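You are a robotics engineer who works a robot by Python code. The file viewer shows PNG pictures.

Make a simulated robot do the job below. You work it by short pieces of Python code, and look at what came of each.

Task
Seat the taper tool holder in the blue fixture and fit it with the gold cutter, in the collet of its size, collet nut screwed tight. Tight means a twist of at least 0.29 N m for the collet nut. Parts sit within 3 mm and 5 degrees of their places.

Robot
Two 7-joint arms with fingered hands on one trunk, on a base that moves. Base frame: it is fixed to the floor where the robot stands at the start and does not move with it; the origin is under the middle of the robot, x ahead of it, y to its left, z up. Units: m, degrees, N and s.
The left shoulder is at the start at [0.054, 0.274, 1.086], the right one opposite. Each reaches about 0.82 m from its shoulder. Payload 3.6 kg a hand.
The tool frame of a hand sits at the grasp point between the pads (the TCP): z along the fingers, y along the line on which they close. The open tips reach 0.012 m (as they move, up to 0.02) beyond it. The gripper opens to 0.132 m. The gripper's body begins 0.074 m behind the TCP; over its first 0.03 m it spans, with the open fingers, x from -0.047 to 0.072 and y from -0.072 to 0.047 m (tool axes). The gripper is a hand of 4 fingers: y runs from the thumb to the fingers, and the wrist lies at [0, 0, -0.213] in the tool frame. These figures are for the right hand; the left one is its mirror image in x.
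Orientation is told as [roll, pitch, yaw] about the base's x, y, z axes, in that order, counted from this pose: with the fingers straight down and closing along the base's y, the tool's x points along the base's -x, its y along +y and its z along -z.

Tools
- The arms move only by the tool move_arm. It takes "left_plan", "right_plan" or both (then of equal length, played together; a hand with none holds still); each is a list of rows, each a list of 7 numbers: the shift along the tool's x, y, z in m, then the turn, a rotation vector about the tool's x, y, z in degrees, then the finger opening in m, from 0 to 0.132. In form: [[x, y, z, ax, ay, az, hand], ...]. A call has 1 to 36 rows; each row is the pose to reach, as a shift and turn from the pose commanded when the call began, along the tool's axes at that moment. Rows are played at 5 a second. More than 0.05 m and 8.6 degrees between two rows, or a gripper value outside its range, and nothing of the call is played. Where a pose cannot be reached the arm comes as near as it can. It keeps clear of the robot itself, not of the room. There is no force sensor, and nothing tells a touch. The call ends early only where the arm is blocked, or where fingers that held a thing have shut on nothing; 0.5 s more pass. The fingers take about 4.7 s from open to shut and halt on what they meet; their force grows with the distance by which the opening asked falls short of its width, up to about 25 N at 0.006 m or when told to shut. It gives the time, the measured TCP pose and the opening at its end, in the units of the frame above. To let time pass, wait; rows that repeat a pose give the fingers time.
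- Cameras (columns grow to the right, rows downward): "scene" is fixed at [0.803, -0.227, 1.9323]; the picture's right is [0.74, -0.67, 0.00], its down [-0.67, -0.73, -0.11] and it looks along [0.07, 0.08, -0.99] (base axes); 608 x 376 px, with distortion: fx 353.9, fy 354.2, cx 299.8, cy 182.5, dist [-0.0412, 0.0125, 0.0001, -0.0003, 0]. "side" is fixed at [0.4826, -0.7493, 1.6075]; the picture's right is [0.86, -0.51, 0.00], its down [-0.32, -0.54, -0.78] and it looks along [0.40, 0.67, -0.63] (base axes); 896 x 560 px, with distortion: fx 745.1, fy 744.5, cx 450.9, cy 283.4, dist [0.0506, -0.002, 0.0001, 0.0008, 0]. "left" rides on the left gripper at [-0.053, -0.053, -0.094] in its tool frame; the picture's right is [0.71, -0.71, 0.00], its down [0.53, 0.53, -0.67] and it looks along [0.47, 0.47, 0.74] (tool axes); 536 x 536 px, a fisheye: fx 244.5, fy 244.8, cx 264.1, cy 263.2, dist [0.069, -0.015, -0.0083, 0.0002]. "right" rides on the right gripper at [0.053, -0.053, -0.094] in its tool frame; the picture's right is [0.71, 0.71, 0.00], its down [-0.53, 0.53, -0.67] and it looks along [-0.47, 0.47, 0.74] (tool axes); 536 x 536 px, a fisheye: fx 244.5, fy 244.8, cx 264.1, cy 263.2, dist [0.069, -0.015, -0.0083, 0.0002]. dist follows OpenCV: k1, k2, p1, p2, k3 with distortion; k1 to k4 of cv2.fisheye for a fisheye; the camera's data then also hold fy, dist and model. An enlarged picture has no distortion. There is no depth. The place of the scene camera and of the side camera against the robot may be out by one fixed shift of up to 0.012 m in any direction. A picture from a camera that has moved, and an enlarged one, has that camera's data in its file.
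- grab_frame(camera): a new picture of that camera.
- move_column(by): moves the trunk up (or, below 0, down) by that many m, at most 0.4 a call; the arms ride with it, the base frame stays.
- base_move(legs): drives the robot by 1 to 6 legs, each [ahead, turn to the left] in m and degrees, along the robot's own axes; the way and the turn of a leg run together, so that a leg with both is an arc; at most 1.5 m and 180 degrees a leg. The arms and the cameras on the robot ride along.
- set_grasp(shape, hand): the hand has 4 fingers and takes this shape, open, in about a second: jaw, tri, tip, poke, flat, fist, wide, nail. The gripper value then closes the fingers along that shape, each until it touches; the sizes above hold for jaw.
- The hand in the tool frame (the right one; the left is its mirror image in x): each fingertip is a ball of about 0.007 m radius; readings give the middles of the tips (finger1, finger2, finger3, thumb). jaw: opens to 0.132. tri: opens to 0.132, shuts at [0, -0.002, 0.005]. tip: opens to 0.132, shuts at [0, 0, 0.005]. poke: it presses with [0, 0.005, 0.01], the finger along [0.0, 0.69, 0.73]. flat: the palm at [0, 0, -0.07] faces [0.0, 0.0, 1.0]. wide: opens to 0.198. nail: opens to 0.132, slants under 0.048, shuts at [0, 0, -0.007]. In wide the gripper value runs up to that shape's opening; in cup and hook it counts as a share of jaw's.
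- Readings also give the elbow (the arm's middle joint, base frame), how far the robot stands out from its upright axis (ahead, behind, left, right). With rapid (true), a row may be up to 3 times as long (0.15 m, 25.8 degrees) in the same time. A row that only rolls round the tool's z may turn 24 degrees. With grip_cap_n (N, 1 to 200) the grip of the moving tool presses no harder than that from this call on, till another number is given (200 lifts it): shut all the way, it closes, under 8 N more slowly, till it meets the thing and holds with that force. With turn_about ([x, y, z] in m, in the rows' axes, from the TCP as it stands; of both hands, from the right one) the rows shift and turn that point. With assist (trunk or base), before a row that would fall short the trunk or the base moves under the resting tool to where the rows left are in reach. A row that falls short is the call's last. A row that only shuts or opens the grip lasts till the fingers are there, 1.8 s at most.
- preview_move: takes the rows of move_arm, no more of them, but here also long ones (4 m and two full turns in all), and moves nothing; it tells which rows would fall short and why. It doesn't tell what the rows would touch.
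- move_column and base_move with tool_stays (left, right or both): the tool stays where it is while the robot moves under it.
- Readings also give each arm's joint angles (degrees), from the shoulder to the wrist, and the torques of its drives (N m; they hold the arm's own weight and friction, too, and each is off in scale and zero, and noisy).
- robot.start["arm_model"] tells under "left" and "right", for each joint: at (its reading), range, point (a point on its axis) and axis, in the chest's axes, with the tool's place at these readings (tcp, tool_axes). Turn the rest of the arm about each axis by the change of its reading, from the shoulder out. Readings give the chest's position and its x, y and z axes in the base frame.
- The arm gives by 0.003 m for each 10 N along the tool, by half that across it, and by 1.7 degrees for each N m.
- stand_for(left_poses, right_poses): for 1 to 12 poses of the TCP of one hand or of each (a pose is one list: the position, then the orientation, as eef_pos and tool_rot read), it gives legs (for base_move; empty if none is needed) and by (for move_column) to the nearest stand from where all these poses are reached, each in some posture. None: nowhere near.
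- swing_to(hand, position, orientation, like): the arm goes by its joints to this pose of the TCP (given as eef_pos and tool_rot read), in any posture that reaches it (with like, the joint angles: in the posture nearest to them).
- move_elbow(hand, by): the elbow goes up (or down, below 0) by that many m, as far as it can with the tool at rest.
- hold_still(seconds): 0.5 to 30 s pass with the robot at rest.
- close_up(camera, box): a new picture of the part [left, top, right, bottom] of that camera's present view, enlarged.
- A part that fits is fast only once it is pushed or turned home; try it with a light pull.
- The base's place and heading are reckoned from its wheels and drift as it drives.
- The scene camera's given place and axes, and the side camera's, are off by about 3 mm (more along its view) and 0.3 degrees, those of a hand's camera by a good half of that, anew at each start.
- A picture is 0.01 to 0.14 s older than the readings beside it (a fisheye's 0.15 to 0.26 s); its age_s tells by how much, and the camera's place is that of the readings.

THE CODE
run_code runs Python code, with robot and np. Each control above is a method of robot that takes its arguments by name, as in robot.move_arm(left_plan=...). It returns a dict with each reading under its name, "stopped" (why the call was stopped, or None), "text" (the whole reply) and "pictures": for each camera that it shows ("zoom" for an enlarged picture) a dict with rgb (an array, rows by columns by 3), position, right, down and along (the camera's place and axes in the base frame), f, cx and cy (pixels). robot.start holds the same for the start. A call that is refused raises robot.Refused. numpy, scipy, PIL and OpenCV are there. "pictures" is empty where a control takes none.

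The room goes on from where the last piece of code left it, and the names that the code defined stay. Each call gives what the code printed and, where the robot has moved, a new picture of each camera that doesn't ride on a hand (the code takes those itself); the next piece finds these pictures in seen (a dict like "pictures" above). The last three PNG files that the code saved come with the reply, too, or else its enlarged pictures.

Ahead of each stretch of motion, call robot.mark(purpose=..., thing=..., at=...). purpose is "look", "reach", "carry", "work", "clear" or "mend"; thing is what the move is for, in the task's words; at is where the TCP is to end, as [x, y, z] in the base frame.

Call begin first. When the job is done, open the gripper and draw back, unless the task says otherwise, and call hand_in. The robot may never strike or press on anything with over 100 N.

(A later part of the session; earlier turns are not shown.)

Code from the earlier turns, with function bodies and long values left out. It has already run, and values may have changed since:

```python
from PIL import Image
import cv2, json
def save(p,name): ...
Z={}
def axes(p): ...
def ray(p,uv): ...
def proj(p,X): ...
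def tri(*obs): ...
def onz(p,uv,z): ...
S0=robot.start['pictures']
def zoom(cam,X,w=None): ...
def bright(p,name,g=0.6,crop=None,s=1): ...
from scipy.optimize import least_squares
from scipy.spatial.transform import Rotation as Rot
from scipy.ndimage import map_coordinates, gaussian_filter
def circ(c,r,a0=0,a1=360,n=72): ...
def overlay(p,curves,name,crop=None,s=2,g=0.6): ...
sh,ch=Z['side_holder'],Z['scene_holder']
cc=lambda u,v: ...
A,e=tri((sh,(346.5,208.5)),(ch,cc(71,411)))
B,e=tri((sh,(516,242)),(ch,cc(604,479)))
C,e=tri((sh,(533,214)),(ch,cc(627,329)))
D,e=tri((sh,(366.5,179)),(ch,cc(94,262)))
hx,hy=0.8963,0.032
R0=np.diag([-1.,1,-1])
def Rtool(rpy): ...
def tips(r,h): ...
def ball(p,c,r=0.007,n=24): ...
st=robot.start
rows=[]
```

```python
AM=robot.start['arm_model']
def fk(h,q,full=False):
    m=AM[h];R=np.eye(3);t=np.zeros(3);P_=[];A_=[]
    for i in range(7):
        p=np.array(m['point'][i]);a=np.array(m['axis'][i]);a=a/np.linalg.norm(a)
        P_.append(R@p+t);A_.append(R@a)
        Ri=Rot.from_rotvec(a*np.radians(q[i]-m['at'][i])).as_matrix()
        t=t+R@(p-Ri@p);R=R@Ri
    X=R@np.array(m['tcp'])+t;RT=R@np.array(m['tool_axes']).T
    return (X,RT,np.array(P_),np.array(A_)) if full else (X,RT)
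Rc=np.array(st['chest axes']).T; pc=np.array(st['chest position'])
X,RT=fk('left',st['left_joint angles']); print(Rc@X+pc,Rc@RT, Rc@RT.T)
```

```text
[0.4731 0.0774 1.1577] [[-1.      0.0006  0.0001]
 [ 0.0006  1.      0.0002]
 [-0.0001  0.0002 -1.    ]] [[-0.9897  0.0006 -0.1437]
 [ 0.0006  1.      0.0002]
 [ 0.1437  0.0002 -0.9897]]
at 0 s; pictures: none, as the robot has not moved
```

```python
def Rz(a): return Rot.from_euler('z',a,degrees=True).as_matrix()
def ik(h,Xc,zc,q0):
    m=AM[h];lo,hi=np.array(m['range']).T
    q=np.array(q0,float)
    for it in range(80):
        X,RT,P_,A_=fk(h,q,True)
        e=np.r_[Xc-X,0.3*(zc-RT[:,2])]
        if np.linalg.norm(e)<1e-4: break
        J=np.vstack([np.cross(A_,X-P_).T,0.3*np.cross(A_,RT[:,2]).T])
        free=np.ones(7,bool)
        for k in range(2):
            Jf=J*free
            dq=np.degrees(Jf.T@np.linalg.solve(Jf@Jf.T+1e-4*np.eye(6),e))
            free=~(((q>=hi)&(dq>0))|((q<=lo)&(dq<0)))&free
        dq*=min(1,12/np.abs(dq).max()); q=np.clip(q+dq,lo,hi)
    return q,np.linalg.norm(e),P_
B=Rz(-9.8)
PP=dict(holder=[0.8963,0.032,0.985],holderup=[0.8963,0.032,1.09],fixup=[0.803,-0.328,1.10],fix=[0.803,-0.328,0.99],red=[1.0316,-0.1851,0.905],gold=[1.021,-0.244,0.915],nut=[1.159,-0.1927,0.88],nutup=[1.159,-0.1927,0.98])
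for (u,v,th,dz) in [(0.44,-0.17,-30,0.05),(0.44,-0.14,-40,0.05),(0.47,-0.17,-25,0.05),(0.44,-0.14,-40,0.12)]:
    b=B@[u,v,0];Rb=Rz(th-9.8);Rch=Rb@Rc;pch=b+Rb@(pc+[0,0,dz])
    print(u,v,th,dz,b,'shoulder',pch+Rch@[0.0364,0.2738,0.03],'righthand',b+Rb@[0.404,-0.279,1.14+dz])
    q=st['left_joint angles']
    for n,X in PP.items():
        q,e,P_=ik('left',Rch.T@(np.array(X)-pch),Rch.T@[0,0,-1],q); print('  ',n,q.round(0),round(e,4),'elbow',pch+Rch@P_[3])
# trunk front
print(tri((S0['scene'],(58,323)),(S0['left'],(437,272))))
print(tri((S0['scene'],(177,283)),(S0['left'],(338,132)),(S0['right'],(348,103))))
bright(S0['right'],'a.png',0.8,None,2)
```

```text
0.44 -0.17 -30 0.05 [ 0.4046 -0.2424  0.    ] shoulder [ 0.6219 -0.0663  1.1366] righthand [ 0.5364 -0.7154  1.19  ]
   holder [ 70. 142. -77. 132. -67.  74. -28.] 0.0 elbow [0.678  0.2088 1.268 ]
   holderup [ 73. 143. -60. 123. -56.  93. -28.] 0.0 elbow [0.6694 0.2089 1.2707]
   fixup [ 92.  58. -45. 116. -67. 112. -28.] 0.0 elbow [ 0.9297 -0.0963  1.1943]
   fix [ 79.  58. -51. 125. -80. 103. -28.] 0.0 elbow [ 0.9381 -0.0818  1.1327]
   red [ 56.  84. -50. 101. -88.  88. -28.] 0.0 elbow [0.9063 0.0758 1.1269]
   gold [ 62.  75. -51.  98. -91.  93. -28.] 0.0001 elbow [0.9248 0.0287 1.1124]
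   nut [ 65.  67. -53.  59. -96.  90. -28.] 0.0 elbow [ 0.9332 -0.0114  1.0951]
   nutup [ 75.  69. -52.  58. -95. 101. -28.] 0.0 elbow [ 0.9348 -0.0174  1.1396]
0.44 -0.14 -40 0.05 [ 0.4098 -0.2128  0.    ] shoulder [ 0.6543 -0.0771  1.1366] righthand [ 0.4574 -0.7015  1.19  ]
   holder [ 96. 147. -93. 136. -76.  91. -21.] 0.0387 elbow [0.7328 0.2081 1.2339]
   holderup [119. 147. -80. 128. -65. 115.  -9.] 0.0162 elbow [0.7443 0.2196 1.1792]
   fixup [121.  77. -84. 122. -56.  90.  -9.] 0.0001 elbow [ 0.9251 -0.0661  1.2939]
   fix [110.  75. -90. 132. -71.  77.  -9.] 0.0 elbow [ 0.9442 -0.0809  1.2558]
   red [  94.  102. -104.  111.  -79.   70.   -9.] 0.0 elbow [0.9232 0.0662 1.2123]
   gold [  96.   93. -102.  108.  -78.   71.   -9.] 0.0 elbow [0.9425 0.0213 1.2135]
   nut [  87.   87. -105.   74.  -68.   69.   -9.] 0.0 elbow [ 0.9574 -0.0072  1.1867]
   nutup [  98.   90. -102.   72.  -69.   83.   -9.] 0.0 elbow [0.947  0.0029 1.2175]
0.47 -0.17 -25 0.05 [ 0.4342 -0.2475  0.    ] shoulder [ 0.6353 -0.0531  1.1366] righthand [ 0.6067 -0.7072  1.19  ]
   holder [ 69. 138. -72. 136. -67.  74. -28.] 0.0 elbow [0.6901 0.2235 1.266 ]
   holderup [ 74. 138. -56. 126. -55.  94. -28.] 0.0 elbow [0.6834 0.2247 1.2661]
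   fixup [ 96.  51. -48. 116. -66. 110. -28.] 0.0 elbow [ 0.9394 -0.0977  1.2025]
   fix [ 84.  50. -55. 125. -80. 102. -28.] 0.0 elbow [ 0.9496 -0.087   1.1377]
   red [ 61.  78. -54. 104. -90.  90. -28.] 0.0 elbow [0.9223 0.083  1.1199]
   gold [ 67.  69. -55. 100. -92.  94. -28.] 0.0001 elbow [0.9403 0.0335 1.1098]
   nut [ 68.  63. -57.  64. -95.  90. -28.] 0.0001 elbow [0.9461 0.0035 1.0952]
   nutup [ 78.  65. -55.  62. -93. 101. -28.] 0.0 elbow [ 0.9477 -0.0019  1.1404]
0.44 -0.14 -40 0.12 [ 0.4098 -0.2128  0.    ] shoulder [ 0.6543 -0.0771  1.2066] righthand [ 0.4574 -0.7015  1.26  ]
   holder [ 51. 147. -88. 139. -74.  49. -22.] 0.0166 elbow [0.7331 0.1848 1.3502]
   holderup [ 99. 147. -85. 133. -70. 100. -12.] 0.036 elbow [0.753  0.2192 1.2303]
   fixup [102.  75. -73. 129. -67.  89. -12.] 0.0 elbow [ 0.9516 -0.0796  1.3068]
   fix [ 90.  71. -81. 134. -85.  79. -12.] 0.0 elbow [ 0.9651 -0.0939  1.2554]
   red [ 71.  97. -90. 109. -85.  62. -12.] 0.0 elbow [0.9375 0.0549 1.2497]
   gold [ 75.  89. -88. 107. -85.  67. -12.] 0.0 elbow [0.9547 0.0151 1.2389]
   nut [ 69.  82. -89.  71. -74.  65. -12.] 0.0001 elbow [ 0.9646 -0.0103  1.206 ]
   nutup [ 79.  88. -86.  74. -74.  78. -12.] 0.0 elbow [0.9559 0.0064 1.2468]
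(array([ 0.1772, -0.0036,  1.0191]), [np.float64(0.0006091097956165563), np.float64(0.0006091097956164837)])
(array([ 0.1713, -0.0487,  0.2169]), [np.float64(0.004087107742434646), np.float64(0.004713802275788779), np.float64(0.001423727765800175)])
at 0 s; pictures: a.png
```

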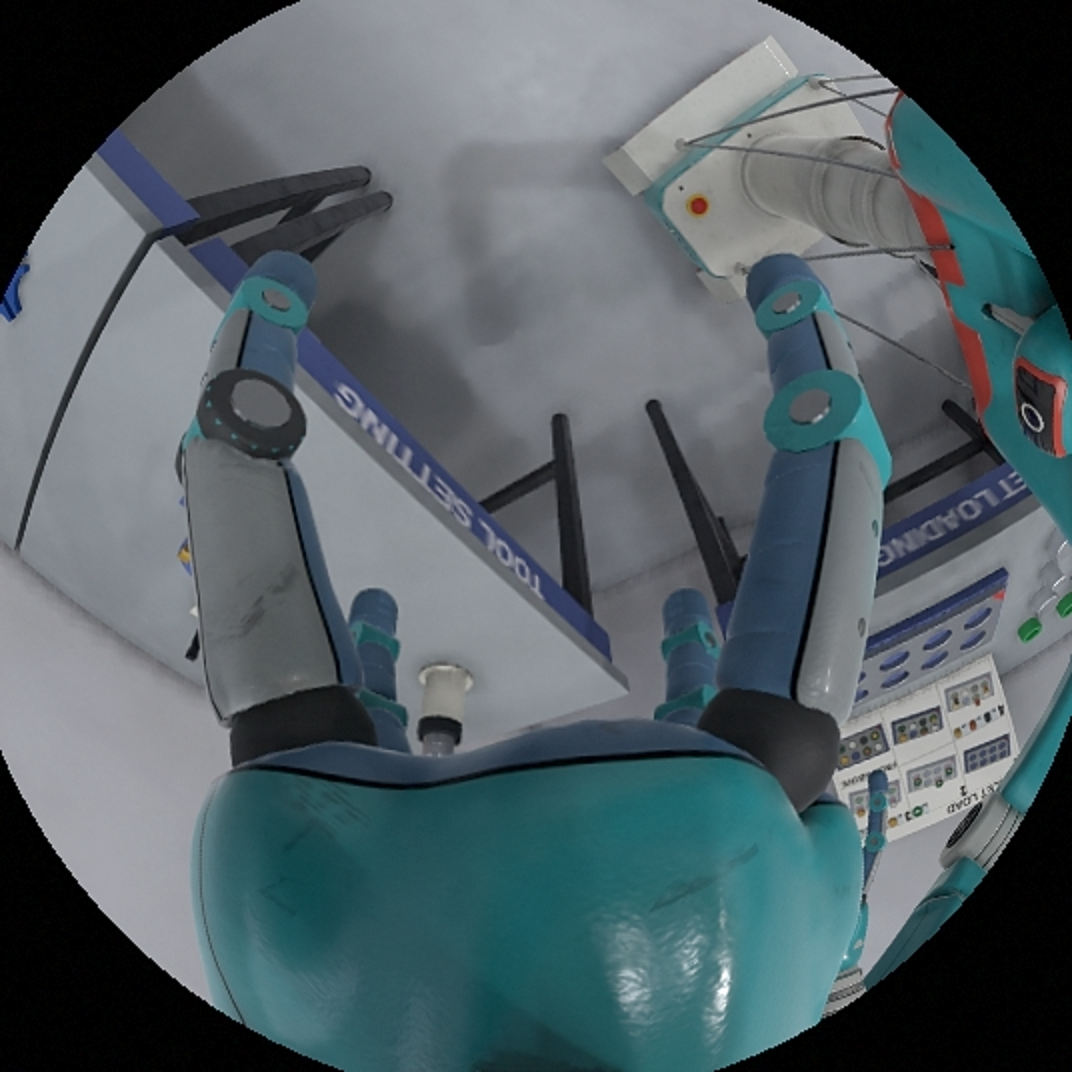

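```python
PP['fixup']=[0.803,-0.328,1.12];PP['mid']=[0.86,-0.15,1.10]
def ikbest(Xc,zc):
    lo,hi=np.array(AM['left']['range']).T;best=None
    rng=np.random.default_rng(0)
    for k in range(12):
        q0=np.array([90,80,-70,100,-70,90,0.])+rng.normal(0,20,7)*[1,1,1,1,1,1,0]
        q,e,P_=ik('left',Xc,zc,np.clip(q0,lo,hi)); m=np.minimum(q-lo,hi-q).min() if e<5e-4 else -e
        if best is None or m>best[0]: best=(m,q)
    return best
for (u,v,th,dz) in [(0.44,-0.15,-25,0),(0.43,-0.13,-25,0),(0.44,-0.17,-20,0)]:
    b=B@[u,v,0];Rb=Rz(th-9.8);Rch=Rb@Rc;pch=b+Rb@(pc+[0,0,dz])
    W=b+Rb@[0.404,-0.279,1.354+dz]
    print(u,v,th,dz,b,'rightwrist',W,proj(S0['side'],W),745*0.065/np.linalg.norm(W-S0['side']['position']))
    for n,X in PP.items():
        m,q=ikbest(Rch.T@(np.array(X)-[0.009,0,0]-pch),Rch.T@[0,0,-1]); print('  ',n,q.round(0),round(m,3))
```

```text
0.44 -0.15 -25 0 [ 0.408  -0.2227  0.    ] rightwrist [ 0.5806 -0.6824  1.354 ] [[608.3694 688.738 ]] 173.01444738684557
   holder [ 71. 132. -61. 130. -61.  85.   0.] 14.192
   holderup [ 72. 128. -43. 117. -53. 105.   0.] 10.044
   fixup [135.  58. -92. 100. -47.  92.  -0.] 23.009
   fix [113.  57. -82. 115. -65.  84.  -0.] 28.701
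   red [ 107.   78. -107.   97.  -70.   74.   -0.] 40.073
   gold [ 108.   69. -105.   92.  -68.   75.   -0.] 40.103
   nut [  98.   60. -109.   53.  -60.   77.   -0.] 38.003
   nutup [ 107.   60. -108.   47.  -60.   89.   -0.] 25.801
   mid [135.  92. -95. 120. -51. 100.   0.] 15.042
0.43 -0.13 -25 0 [ 0.4016 -0.2013  0.    ] rightwrist [ 0.5741 -0.661   1.354 ] [[551.6609 640.0388]] 170.73876402659639
   holder [ 60. 130. -50. 129. -60.  82.   0.] 15.218
   holderup [ 73. 123. -40. 116. -54. 107.   0.] 8.408
   fixup [134.  54. -92.  95. -48.  92.  -0.] 22.715
   fix [124.  53. -97. 110. -59.  76.  -0.] 33.769
   red [ 107.   74. -107.   93.  -69.   74.   -0.] 40.413
   gold [ 109.   65. -107.   88.  -66.   74.   -0.] 40.068
   nut [  97.   55. -108.   46.  -59.   79.   -0.] 36.276
   nutup [ 106.   54. -107.   38.  -59.   91.   -0.] 24.05
   mid [134.  88. -95. 117. -52.  98.   0.] 16.705
0.44 -0.17 -20 0 [ 0.4046 -0.2424  0.    ] rightwrist [ 0.6166 -0.6853  1.354 ] [[697.3653 639.8566]] 164.83532847946367
   holder [ 58. 126. -49. 125. -61.  83.   0.] 19.146
   holderup [ 72. 119. -40. 113. -56. 108.   0.] 7.183
   fixup [135.  55. -91.  98. -47.  92.  -0.] 23.275
   fix [113.  54. -83. 113. -65.  84.  -0.] 30.81
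   red [ 107.   72. -106.   92.  -69.   74.   -0.] 40.653
   gold [ 109.   63. -107.   87.  -66.   74.   -0.] 40.323
   nut [  97.   51. -108.   41.  -59.   80.   -0.] 35.112
   nutup [ 105.   49. -107.   32.  -58.   92.   -0.] 22.697
   mid [134.  88. -96. 116. -52.  99.   0.] 16.467
at 0 s; pictures: none, as the robot has not moved
```

```python
for a,b in [((52,280),(492,207)),((107,352),(455,100)),((92,341),(475,123)),((45,273),(493,218))]:
    X,e=tri((S0['scene'],a),(S0['right'],b)); print(X,np.array(e),'u',0.44+(Rz(-25)@X)[0])
print(onz(S0['scene'],(52,259),0))
```

```text
[0.1162 0.1524 0.8463] [0.0066 0.0066] u 0.6097749467551967
[ 0.1219 -0.1263  0.8552] [0.0006 0.0006] u 0.497101410546664
[ 0.1092 -0.073   0.8632] [0.0041 0.0041] u 0.5081161980942159
[0.1207 0.1804 0.8536] [0.0039 0.0039] u 0.6256106716016113
[-0.3351  0.5341  0.    ]
at 0 s; pictures: none, as the robot has not moved
```

```python
robot.mark(purpose='reach',thing='taper tool holder',at=[0.84,-0.44,1.156])
r=robot.base_move(legs=[[0.135,-35],[0.335,0]]); print(r['text'])
```

```text
time: 4.4
left_eef_pos: [0.8264, -0.4582, 1.1548]
left_tool_rot: [0.0, 0.1, -37.1]
left_width: 0.132
left_shape: jaw
left_fingertips: [[-0.073, 0.0004, 0.0045], [0.0006, 0.0732, 0.0048], [0.0727, -0.0005, 0.0061], [-0.0005, -0.0729, 0.005]]
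left_joint angles: [119.0, 34.0, -63.6, 62.5, -70.3, 115.2, -28.3]
left_joint torques: [15.04, 4.79, 5.51, 0.04, 0.25, -0.11, -0.03]
left_elbow: [0.8358, -0.1998, 1.2411]
right_eef_pos: [0.5567, -0.6996, 1.1426]
right_tool_rot: [0.2, 0.1, -37.1]
right_width: 0.1319
right_shape: jaw
right_fingertips: [[0.0724, -0.0001, 0.0046], [-0.0002, 0.0715, 0.0046], [-0.0719, -0.0006, 0.005], [0.0001, -0.0727, 0.0044]]
right_joint angles: [110.4, 72.4, -61.9, 96.7, 119.7, -115.3, -32.1]
right_joint torques: [9.87, 1.17, 4.6, -1.02, -0.2, -0.29, -0.27]
right_elbow: [0.3083, -0.7668, 1.2234]
trunk travel left (down, up): [-0.336, 0.34]
robot x, y, heading: [0.4023, -0.2329, -37.1]
stands out: [0.555, 0.258, 0.362, 0.548]
chest position: [0.4153, -0.2431, 1.059]
chest axes: [[0.7959, -0.6011, -0.0723], [0.6027, 0.798, -0.0005], [0.058, -0.0432, 0.9974]]
at 4 s; pictures: scene, side
```

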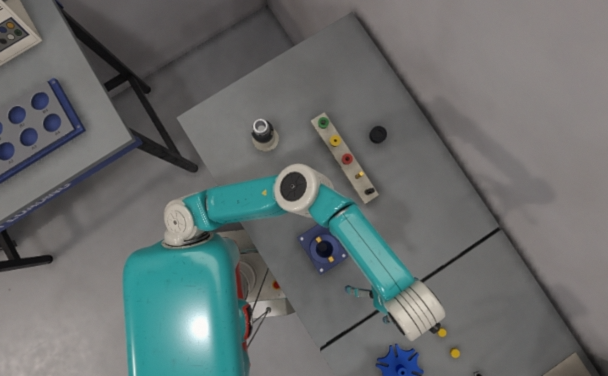

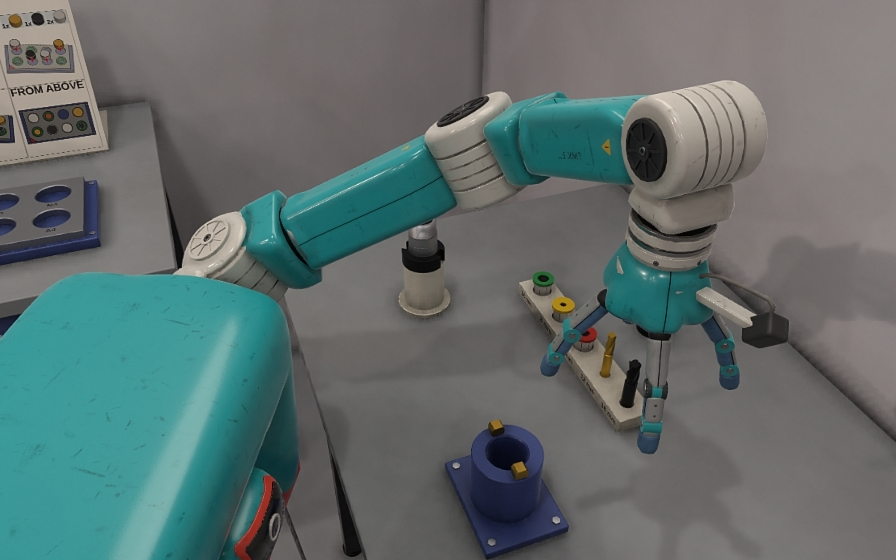

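```python
cur=r
H1=robot.grab_frame(camera='left')['pictures']['left']; bright(H1,'a.png',0.8,None,2)
print({k:v for k,v in H1.items() if k!='rgb'})
rows=[];TZ={}
for cam in ['side','scene']:
    row=[]
    for i in range(4):
        X=tips(cur,'left')[i]; z=zoom(cam,X); TZ[cam,i]=z; u=proj(z,X)[0]; print(cam,i,X,u)
        w=200 if cam=='side' else 75
        crop=(int(u[0]-w),int(u[1]-w),int(u[0]-w)+2*w,int(u[1]-w)+2*w)
        row.append(overlay(z,[ball(z,X)],None,crop,150/w))
    rows.append(np.hstack(row))
Image.fromarray(np.vstack(rows)).save('b.png')
```

```text
{'position': array([ 0.8365, -0.5314,  1.2499]), 'right': array([-0.9905, -0.1377,  0.0002]), 'down': array([-0.1022,  0.7359,  0.6694]), 'along': array([-0.0924,  0.663 , -0.743 ]), 'f': 244.5, 'cx': 264.1, 'cy': 263.2, 'fy': 244.8, 'dist': array([ 0.069 , -0.015 , -0.0083,  0.0002]), 'model': 'fisheye', 'age_s': 0.188}
side 0 [ 0.8849 -0.5019  1.1502] [450.0621 282.3198]
side 1 [ 0.8701 -0.3994  1.15  ] [450.438  281.1481]
side 2 [ 0.7681 -0.4147  1.1488] [448.9176 281.7051]
side 3 [ 0.7828 -0.5166  1.1498] [447.6508 279.5824]
scene 0 [ 0.8849 -0.5019  1.1502] [299.4973 185.4135]
scene 1 [ 0.8701 -0.3994  1.15  ] [301.1099 188.3465]
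scene 2 [ 0.7681 -0.4147  1.1488] [302.0942 185.8292]
scene 3 [ 0.7828 -0.5166  1.1498] [300.9918 185.6881]
at 4 s; pictures: a.png, b.png
```

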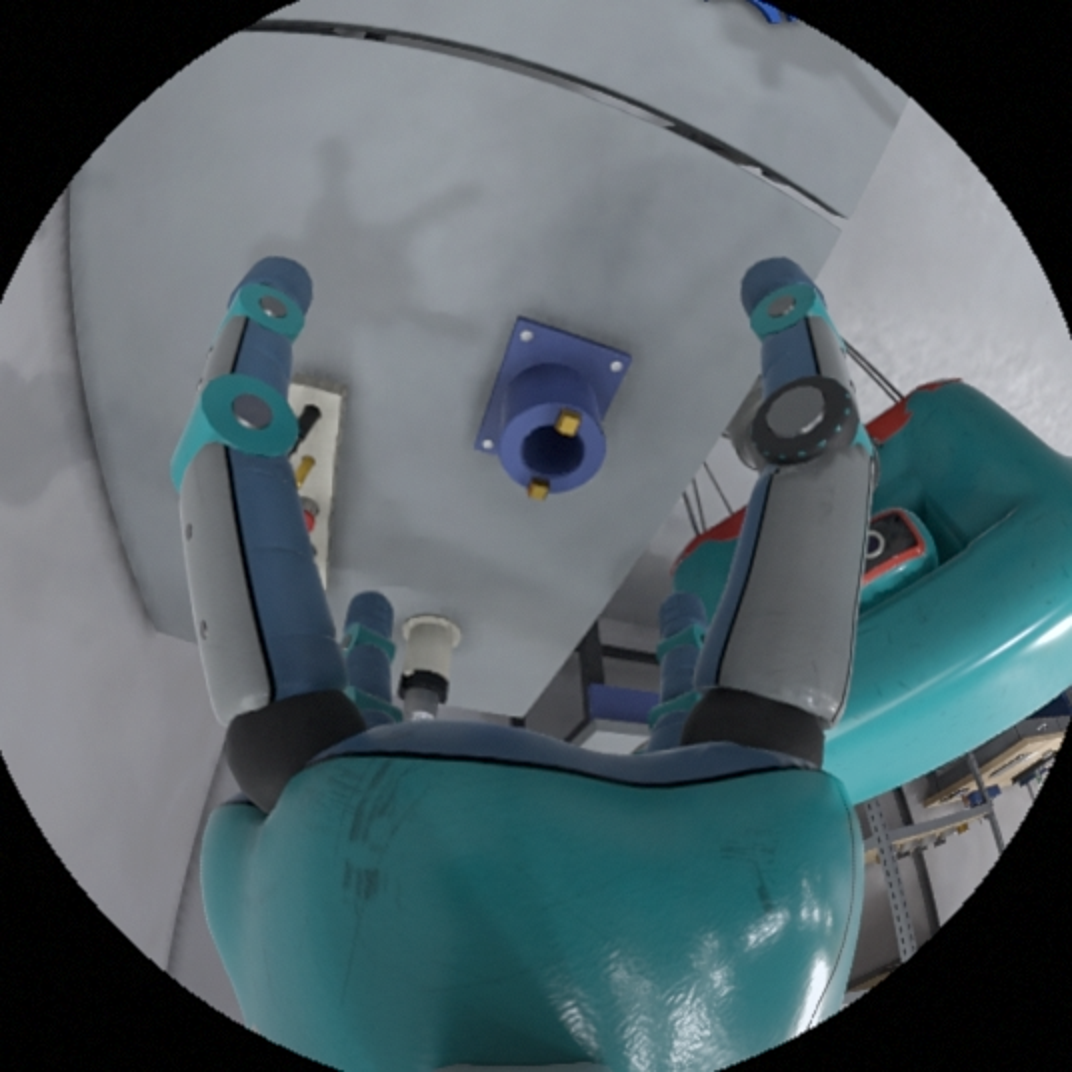

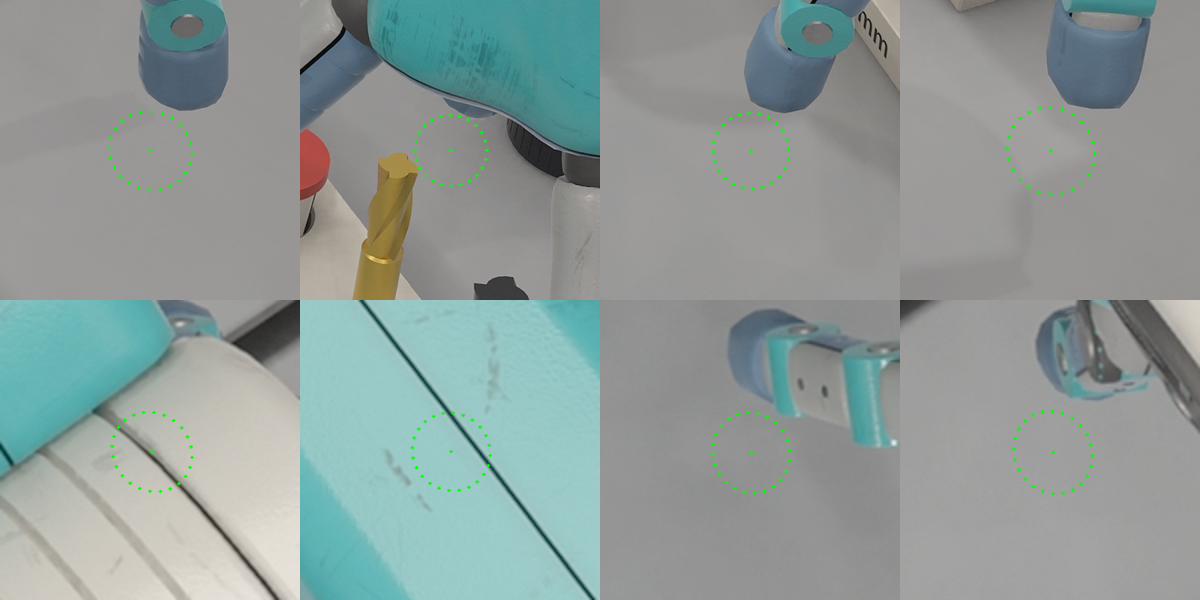

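```python
for i,a,b in [(2,(36,-78),(17,-102)),(3,(46,-85),(23,-104))]:
    X=tips(cur,'left')[i]
    Y,e=tri((TZ['side',i],proj(TZ['side',i],X)[0]+np.array(a)/.75),(TZ['scene',i],proj(TZ['scene',i],X)[0]+np.array(b)/2)); print(X-Y,np.array(e))
H1z=robot.close_up(camera='left',box=[225,150,330,255])['pictures']['zoom']; print({k:v for k,v in H1z.items() if k!='rgb'}); bright(H1z,'a.png',0.8,None,2)
H1y=robot.close_up(camera='left',box=[170,285,260,375])['pictures']['zoom']; bright(H1y,'b.png',0.8,None,2)
H1x=robot.close_up(camera='left',box=[115,180,205,270])['pictures']['zoom']; bright(H1x,'c.png',0.8,None,2)
```

```text
[-0.0154 -0.0113 -0.0028] [0.0008 0.0008]
[-0.0169 -0.0098 -0.0008] [0.0013 0.0013]
{'position': array([ 0.8365, -0.5314,  1.2499]), 'right': array([-0.9905, -0.1377,  0.0002]), 'down': array([-0.1022,  0.7359,  0.6694]), 'along': array([-0.0924,  0.663 , -0.743 ]), 'f': 1145.7, 'cx': 198.3, 'cy': 574.1, 'age_s': 0.188}
at 4 s; pictures: a.png, b.png, c.png
```

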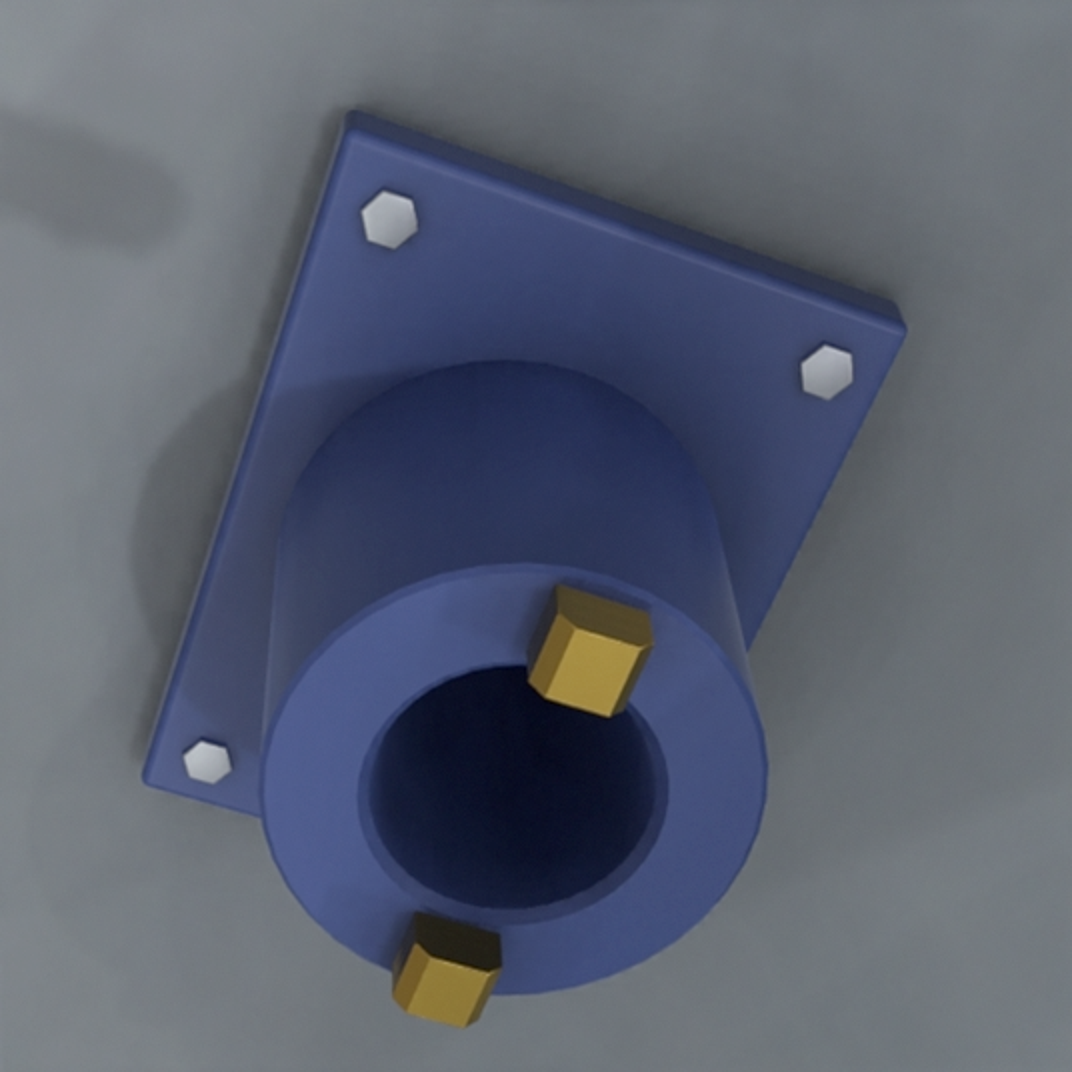

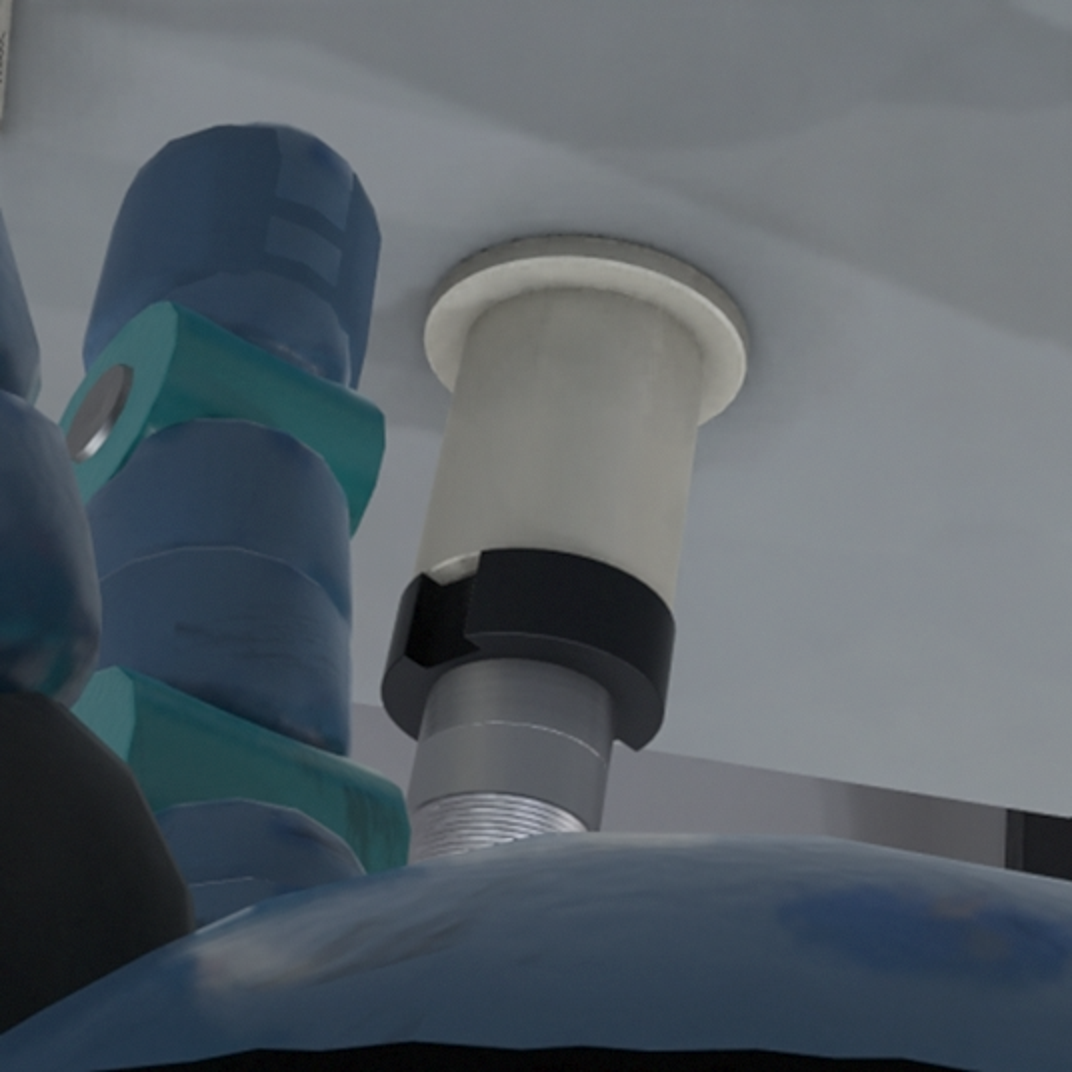

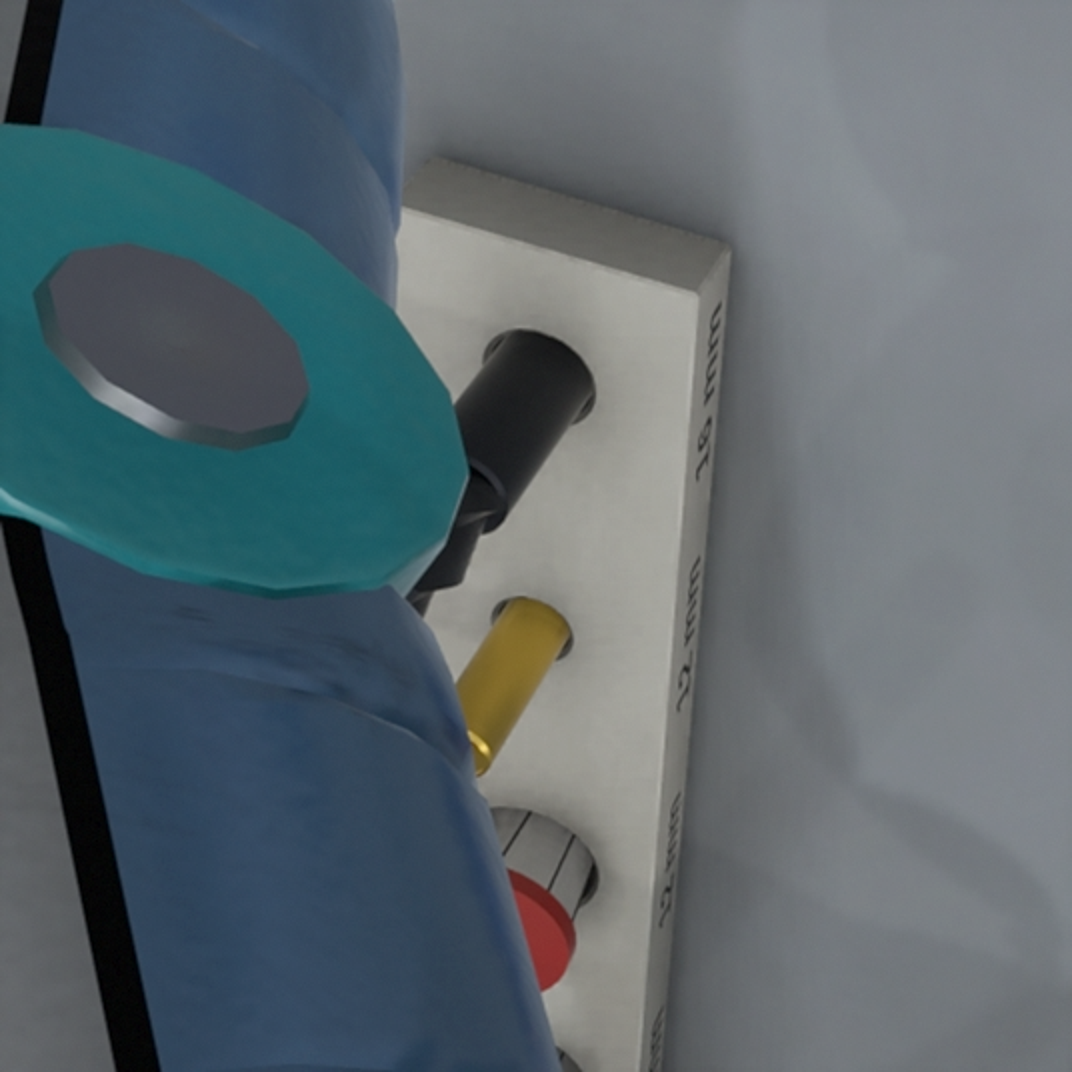

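```python
h2=lambda u,v:((u+.5)/2-.5,(v+.5)/2-.5)
Wp=dict(key1=[0.8082,-0.2974,0.9571],key2=[0.7977,-0.3583,0.9571],b1=[0.7738,-0.2678,0.8726],b2=[0.7553,-0.3745,0.8726],b3=[0.8324,-0.3881,0.8726],b4=list(onz(Z['scene_fix'],(312,55),0.8726)),
 sA=[0.8702,0.0498,0.961],sB=[0.9093,0.0034,0.961],sC=[0.9226,0.0146,0.961],sD=[0.8834,0.0605,0.961],c1=[0.9825,-0.3186,0.8795],goldhole=[1.0215,-0.2443,0.8795])
obs1=[('key1',H1z,h2(445,992)),('key2',H1z,h2(592,673)),('b3',H1z,h2(389,220)),('b2',H1z,h2(827,372)),('b4',H1z,h2(207,762)),
('sB',H1y,h2(463,636)),('sC',H1y,h2(405,656)),('sA',H1y,h2(638,751)),('c1',H1x,h2(698,293)),('goldhole',H1x,h2(532,629))]
PIV=np.array([0.803,-0.328,0.95])
def W2O(X,T): return (np.array(X)-PIV)@Rz(T[3]).T+PIV+T[:3]
def res(T,obs): 
    out=[]
    for n,p,uv in obs:
        o,d=ray(p,uv); out.append(np.cross(W2O(Wp[n],T)-o,d))
    return np.concatenate(out)*1000
s=least_squares(res,[0,0,0,0],args=(obs1,)); T=s.x; print(T,np.linalg.norm(s.fun.reshape(-1,3),axis=1))
for n,X in PP.items(): print(n,W2O(X,T))
print(W2O([0.79,-0.45,1.15],T)-[0.79,-0.45,1.15])
```

```text
[-0.0121 -0.0075  0.0008 -1.0906] [0.7345 0.5474 0.3838 0.3675 0.4128 0.4091 0.3829 0.166  0.4201 0.3469]
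holder [0.891  0.0226 0.9858]
holderup [0.891  0.0226 1.0908]
fixup [ 0.7909 -0.3355  1.1208]
fix [ 0.7909 -0.3355  0.9908]
red [ 1.0221 -0.197   0.9058]
gold [ 1.0104 -0.2557  0.9158]
nut [ 1.1494 -0.207   0.8808]
nutup [ 1.1494 -0.207   0.9808]
mid [ 0.8512 -0.1586  1.1008]
[-0.0145 -0.0072  0.0008]
at 4 s; pictures: none, as the robot has not moved
```

```python
from scipy.interpolate import PchipInterpolator
from scipy.spatial.transform import Slerp
CMD=dict(p=np.array(cur['left_eef_pos'],float),R=Rtool(cur['left_tool_rot']),w=0.132)
def rounded(pts,rad):
    pts=[np.array(p,float) for p in pts];out=[pts[0]]
    for i in range(1,len(pts)-1):
        a,b,c=pts[i-1:i+2];r_=rad[i-1] if hasattr(rad,'__len__') else rad
        la,lc=np.linalg.norm(a-b),np.linalg.norm(c-b)
        A_=b+(a-b)/la*min(r_,la*(1 if i==1 else .5));C_=b+(c-b)/lc*min(r_,lc*(1 if i==len(pts)-2 else .5))
        for t in np.linspace(0,1,15): out.append((1-t)**2*A_+2*t*(1-t)*b+t*t*C_)
    out.append(pts[-1]);return np.array(out)
def plan(pts,yaw=None,w=None,step=0.035,rad=0.03,turn=(0,1),grip=(0,1),R1=None,n=None,rstep=8):
    P_=rounded([CMD['p']]+list(pts),rad);d=np.r_[0,np.cumsum(np.linalg.norm(np.diff(P_,axis=0),axis=1))]+np.arange(len(P_))*1e-10
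    if R1 is None: R1=CMD['R'] if yaw is None else Rtool([0,0,yaw])
    w1=CMD['w'] if w is None else w
    rv=Rot.from_matrix(CMD['R'].T@R1).as_rotvec(degrees=True)
    if n is None: n=int(max(2,np.ceil(1.3*d[-1]/step),np.ceil(1.3*np.linalg.norm(rv)/rstep/(turn[1]-turn[0]))))
    t=(np.arange(n)+.5)/n;v=np.minimum(1,np.minimum(t,1-t)/0.22);s=np.cumsum(v)/v.sum()
    rows=[]
    for si in s:
        p=np.array([np.interp(si*d[-1],d,P_[:,k]) for k in range(3)])
        a=np.clip((si-turn[0])/(turn[1]-turn[0]),0,1);g=np.clip((si-grip[0])/(grip[1]-grip[0]),0,1)
        rows.append([float(x) for x in np.r_[CMD['R'].T@(p-CMD['p']),rv*a,CMD['w']+(w1-CMD['w'])*g]])
    return rows
LOG=[]
def play(rows,quiet=False,**kw):
    global cur
    r=robot.move_arm(left_plan=rows,**kw);cur=r
    l=np.array(rows[-1]);CMD['p']=CMD['p']+CMD['R']@l[:3];CMD['R']=CMD['R']@Rot.from_rotvec(l[3:6],degrees=True).as_matrix();CMD['w']=float(l[6])
    LOG.append((dict(CMD),{k:v for k,v in r.items() if k!='pictures'}))
    print('t',r['time'],'stopped',r['stopped'],'cmd',CMD['p'],Rot.from_matrix(CMD['R']@R0).as_euler('xyz',degrees=True).round(2),'meas',r['left_eef_pos'],r['left_tool_rot'],'w',r['left_width'])
    print('  q',r['left_joint angles'],'tau',r['left_joint torques'])
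    if not quiet: print('  tips',np.array(r['left_fingertips']).tolist(),'elbow',r['left_elbow'],'chest',r['chest position'],'base',r['robot x, y, heading'])
    if r['stopped']: print(r['text'])
    return r
rows=plan([[0.89,-0.12,1.12],[0.891,0.0226,1.09],[0.891,0.0226,1.04]],yaw=-5.9,w=0.072,step=0.045,rad=0.08)
print(len(rows),robot.preview_move(left_plan=rows)['text'])
```

```text
16 every row is in reach
left fingertips at the last pose, as now bent (base frame): [[0.962, 0.016, 1.037], [0.897, 0.096, 1.037], [0.817, 0.031, 1.037], [0.882, -0.049, 1.037]]
at 4 s; pictures: scene, side
```

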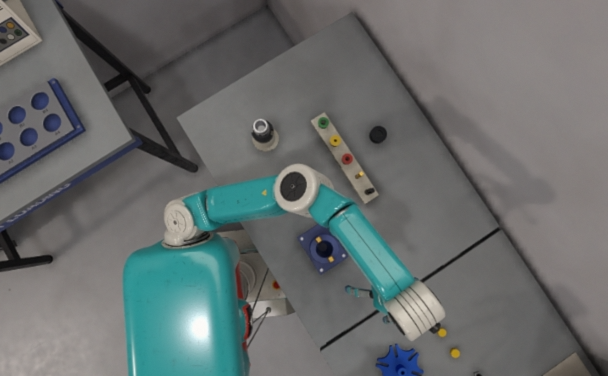

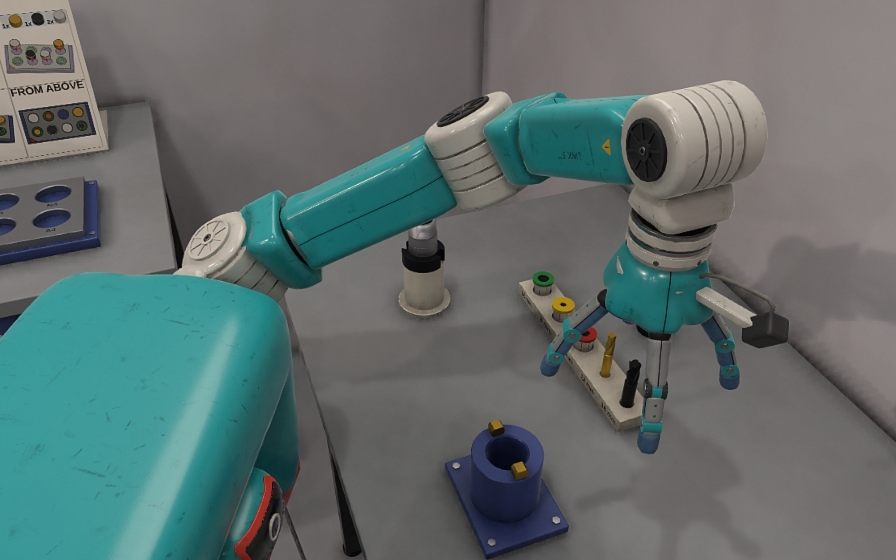

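```python
robot.mark(purpose='reach',thing='taper tool holder',at=[0.891,0.0226,0.985])
play(rows)
def hzoom(H,X,w=110):
    uv=proj(H,X)[0];l=int(np.clip(uv[0]-w/2,0,536-w));t=int(np.clip(uv[1]-w/2,0,536-w))
    return robot.close_up(camera='left',box=[l,t,l+w,t+w])['pictures']['zoom']
def hand(): return robot.grab_frame(camera='left')['pictures']['left']
```

```text
t 8.6 stopped None cmd [0.891  0.0226 1.04  ] [ 0.   0.  -5.9] meas [0.8907, 0.0216, 1.042] [-0.1, 0.1, -6.2] w 0.072
  q [106.6, 129.2, -77.9, 123.4, -62.8, 107.4, -39.0] tau [3.59, -1.2, 5.92, -1.01, 0.26, -0.06, -0.06]
  tips [[-0.0432, 0.0, 0.0047], [0.0002, 0.0432, 0.0051], [0.0433, 0.0002, 0.0051], [0.0002, -0.0434, 0.0046]] elbow [0.722, 0.2347, 1.1574] chest [0.4145, -0.2435, 1.0581] base [0.4023, -0.2329, -37.1]
at 9 s; pictures: scene, side
```

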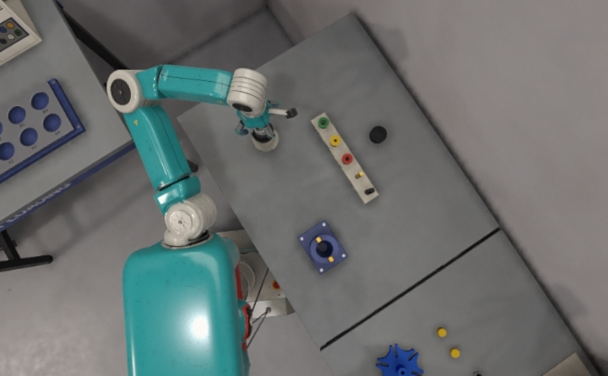

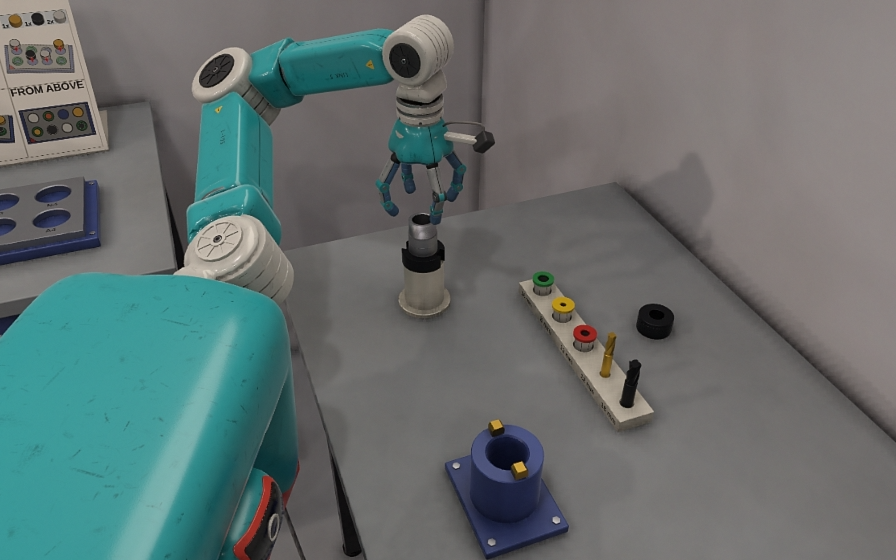

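```python
H2=hand();cur2=cur
hc=lambda z:W2O([hx,hy,z],T)
cs=[circ(hc(z),r_) for z,r_ in [(1.013,.015),(1.013,.0188),(0.961,.0315),(0.941,.0315)]]
overlay(H2,cs+[ball(H2,X) for X in tips(cur,'left')],'a.png',None,2,0.8)
H2z=hzoom(H2,hc(0.98),140); overlay(H2z,cs,'b.png',None,2,0.7)
```

```text
at 9 s; pictures: a.png, b.png
```

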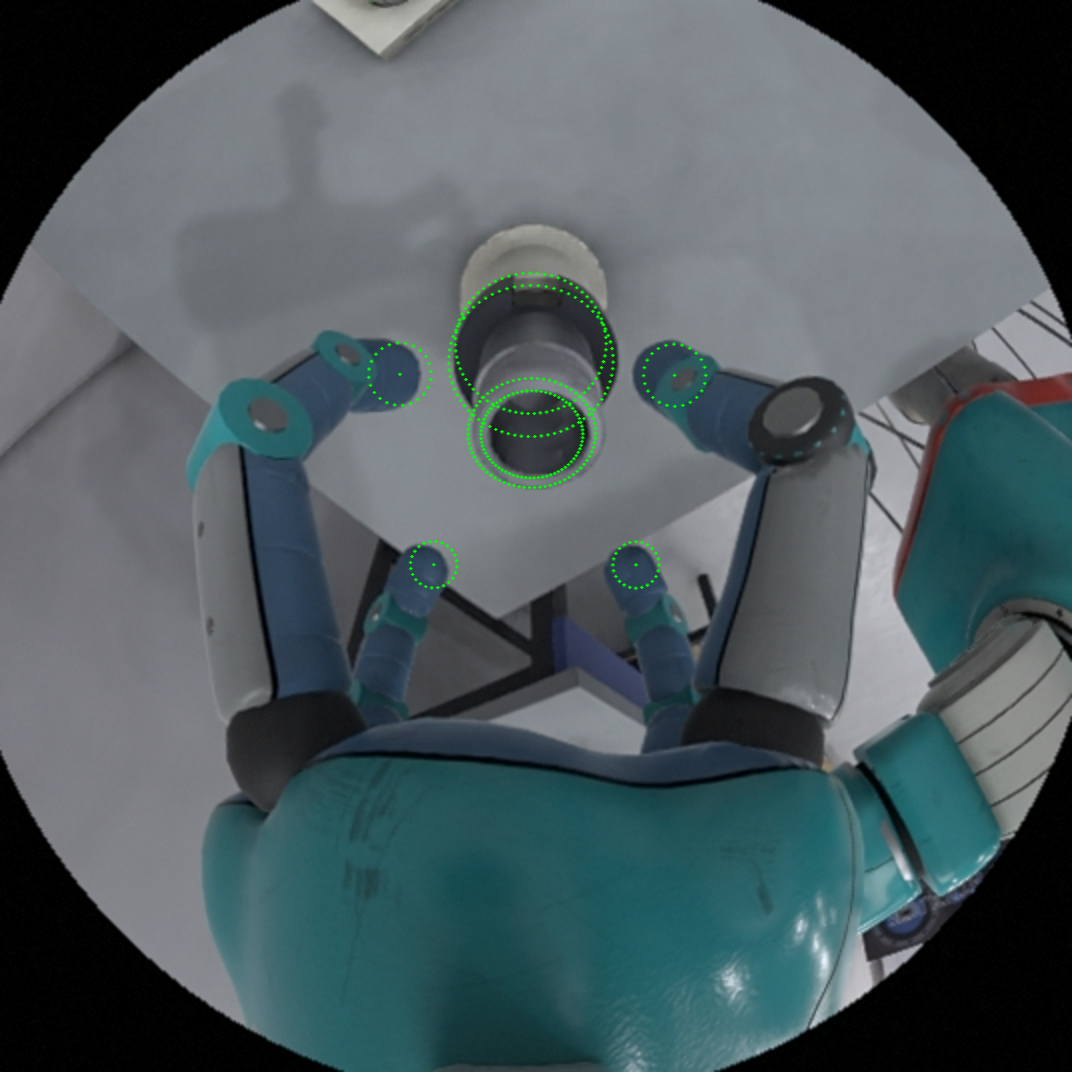

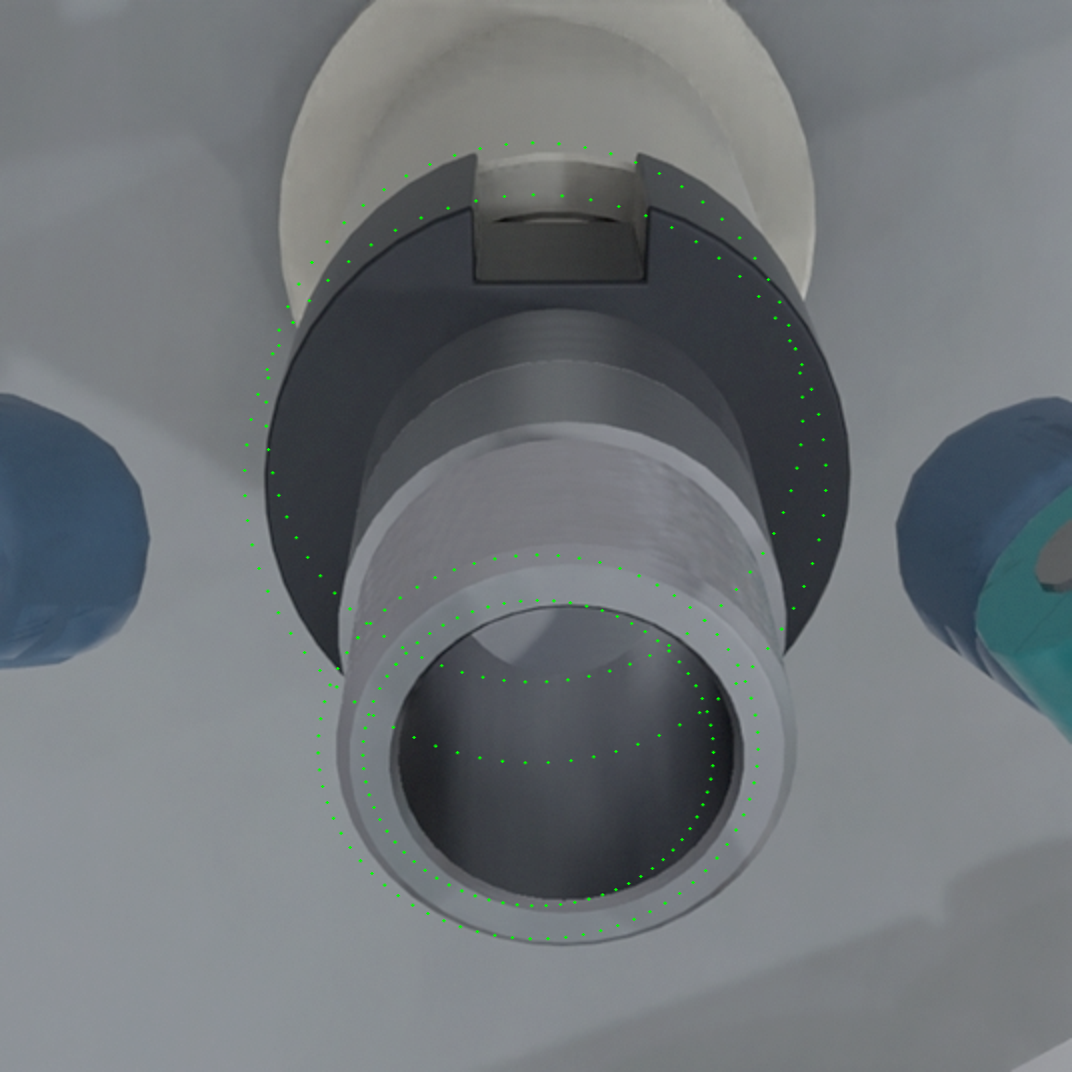

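```python
for H,r_ in [(S0['left'],st),(H1,r),(H2,cur2)]:
    R=Rtool(r_['left_tool_rot']); print(R.T@(H['position']-r_['left_eef_pos']), (R.T@axes(H)).T.round(4).tolist())
print(CMD['R'].T@(H2['position']-CMD['p']))
def edges(p,C,c,win=8,sig=1.0,pol=0):
    im=gaussian_filter((np.asarray(p['rgb'])/255.)**0.6,(sig,sig,0))
    U=proj(p,C);t=np.gradient(U,axis=0);N=np.stack([t[:,1],-t[:,0]],1);N/=np.linalg.norm(N,axis=1)[:,None]
    N*=np.sign(((U-proj(p,c))*N).sum(1))[:,None]
    s=np.arange(-win,win+.01,.25);out=[]
    for u,n in zip(U,N):
        Q=u+s[:,None]*n
        if Q.min()<1 or Q[:,0].max()>im.shape[1]-2 or Q[:,1].max()>im.shape[0]-2: continue
        v=np.stack([map_coordinates(im[...,k],[Q[:,1],Q[:,0]],order=1) for k in range(3)],1)
        dv=gaussian_filter(np.gradient(v,axis=0),(2,0));g=np.linalg.norm(dv,axis=1) if pol==0 else pol*dv.sum(1)
        k=np.argmax(g)
        if 0<k<len(s)-1: out.append(Q[k])
    return np.array(out)
def fitcirc(ps,c,r_,arcs=None,free='xyr',wins=(10,4,2.5),pol=0):
    x=np.r_[c,r_].astype(float);idx=['xyzr'.index(k) for k in free]
    for win in wins:
        E=[]
        for j,p in enumerate(ps):
            for a0,a1 in (arcs[j] if arcs else [(0,355)]):
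                E+=[ray(p,u) for u in edges(p,circ(x[:3],x[3],a0,a1,max(8,int(abs(a1-a0)/3))),x[:3],win,pol=pol)]
        O=np.array([e[0] for e in E]);D=np.array([e[1] for e in E])
        def f(y):
            z=x.copy();z[idx]=y;Q=O+D*((z[2]-O[:,2])/D[:,2])[:,None]
            return 1000*(np.linalg.norm(Q[:,:2]-z[:2],axis=1)-z[3])
        s=least_squares(f,x[idx],loss='cauchy',f_scale=0.15,x_scale=1e-3);x[idx]=s.x
    return x,round(float(np.median(np.abs(s.fun))),3)
c=onz(H2z,h2(566,750),1.0138); print(c)
print('flange',fitcirc([H2z],[c[0],c[1],0.9618],0.0315,[[(-160,-72),(-30,55)]],'xyz'))
print('flange W',fitcirc([sh,ch],[hx,hy,0.961],0.0315,[[(150,290),(-30,0)],[(150,290),(-30,20)]],'xyzr',wins=(2,1.5)))
print('top W',fitcirc([sh,ch],[hx,hy,1.013],0.0148,None,'xyzr',wins=(3,2),pol=1))
print('top',fitcirc([H2z],[c[0],c[1],1.0138],0.0148,None,'xyzr',pol=1))
row=[];TH={}
for i in range(4):
    X=tips(cur,'left')[i]; z=hzoom(H2,X,90); TH[i]=z; row.append(overlay(z,[ball(z,X)],None,None,1))
Image.fromarray(np.vstack([np.hstack([row[0],row[3]]),np.hstack([row[1],row[2]])])).save('a.png')
def O2W(X,T): return (np.array(X)-PIV-T[:3])@Rz(T[3])+PIV
z=zoom('side',[hx,hy,1.03]); overlay(z,[ball(z,O2W(X,T)) for X in tips(cur,'left')],'b.png',(200,50,700,450),2)
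```

```text
[-0.0527 -0.0526 -0.0946] [[0.7076, -0.7066, -0.002], [0.5242, 0.5268, -0.6691], [0.4739, 0.4724, 0.7432]]
[-0.052  -0.0523 -0.0952] [[0.7069, -0.7073, 0.001], [0.5266, 0.5253, -0.6684], [0.4723, 0.4731, 0.7438]]
[-0.054  -0.0516 -0.0956] [[0.7069, -0.7073, 0.0005], [0.5268, 0.5261, -0.6676], [0.4719, 0.4722, 0.7445]]
[-0.0537 -0.0528 -0.0976]
[0.8899 0.0201 1.0138]
flange (array([0.8895, 0.0207, 0.9629, 0.0315]), 0.002)
flange W (array([0.8963, 0.0316, 0.961 , 0.0316]), 0.105)
top W (array([0.8963, 0.0316, 1.0137, 0.015 ]), 0.103)
top (array([ 0.939 , -0.0354,  1.1376,  0.    ]), 0.0)
at 9 s; pictures: a.png, b.png
```

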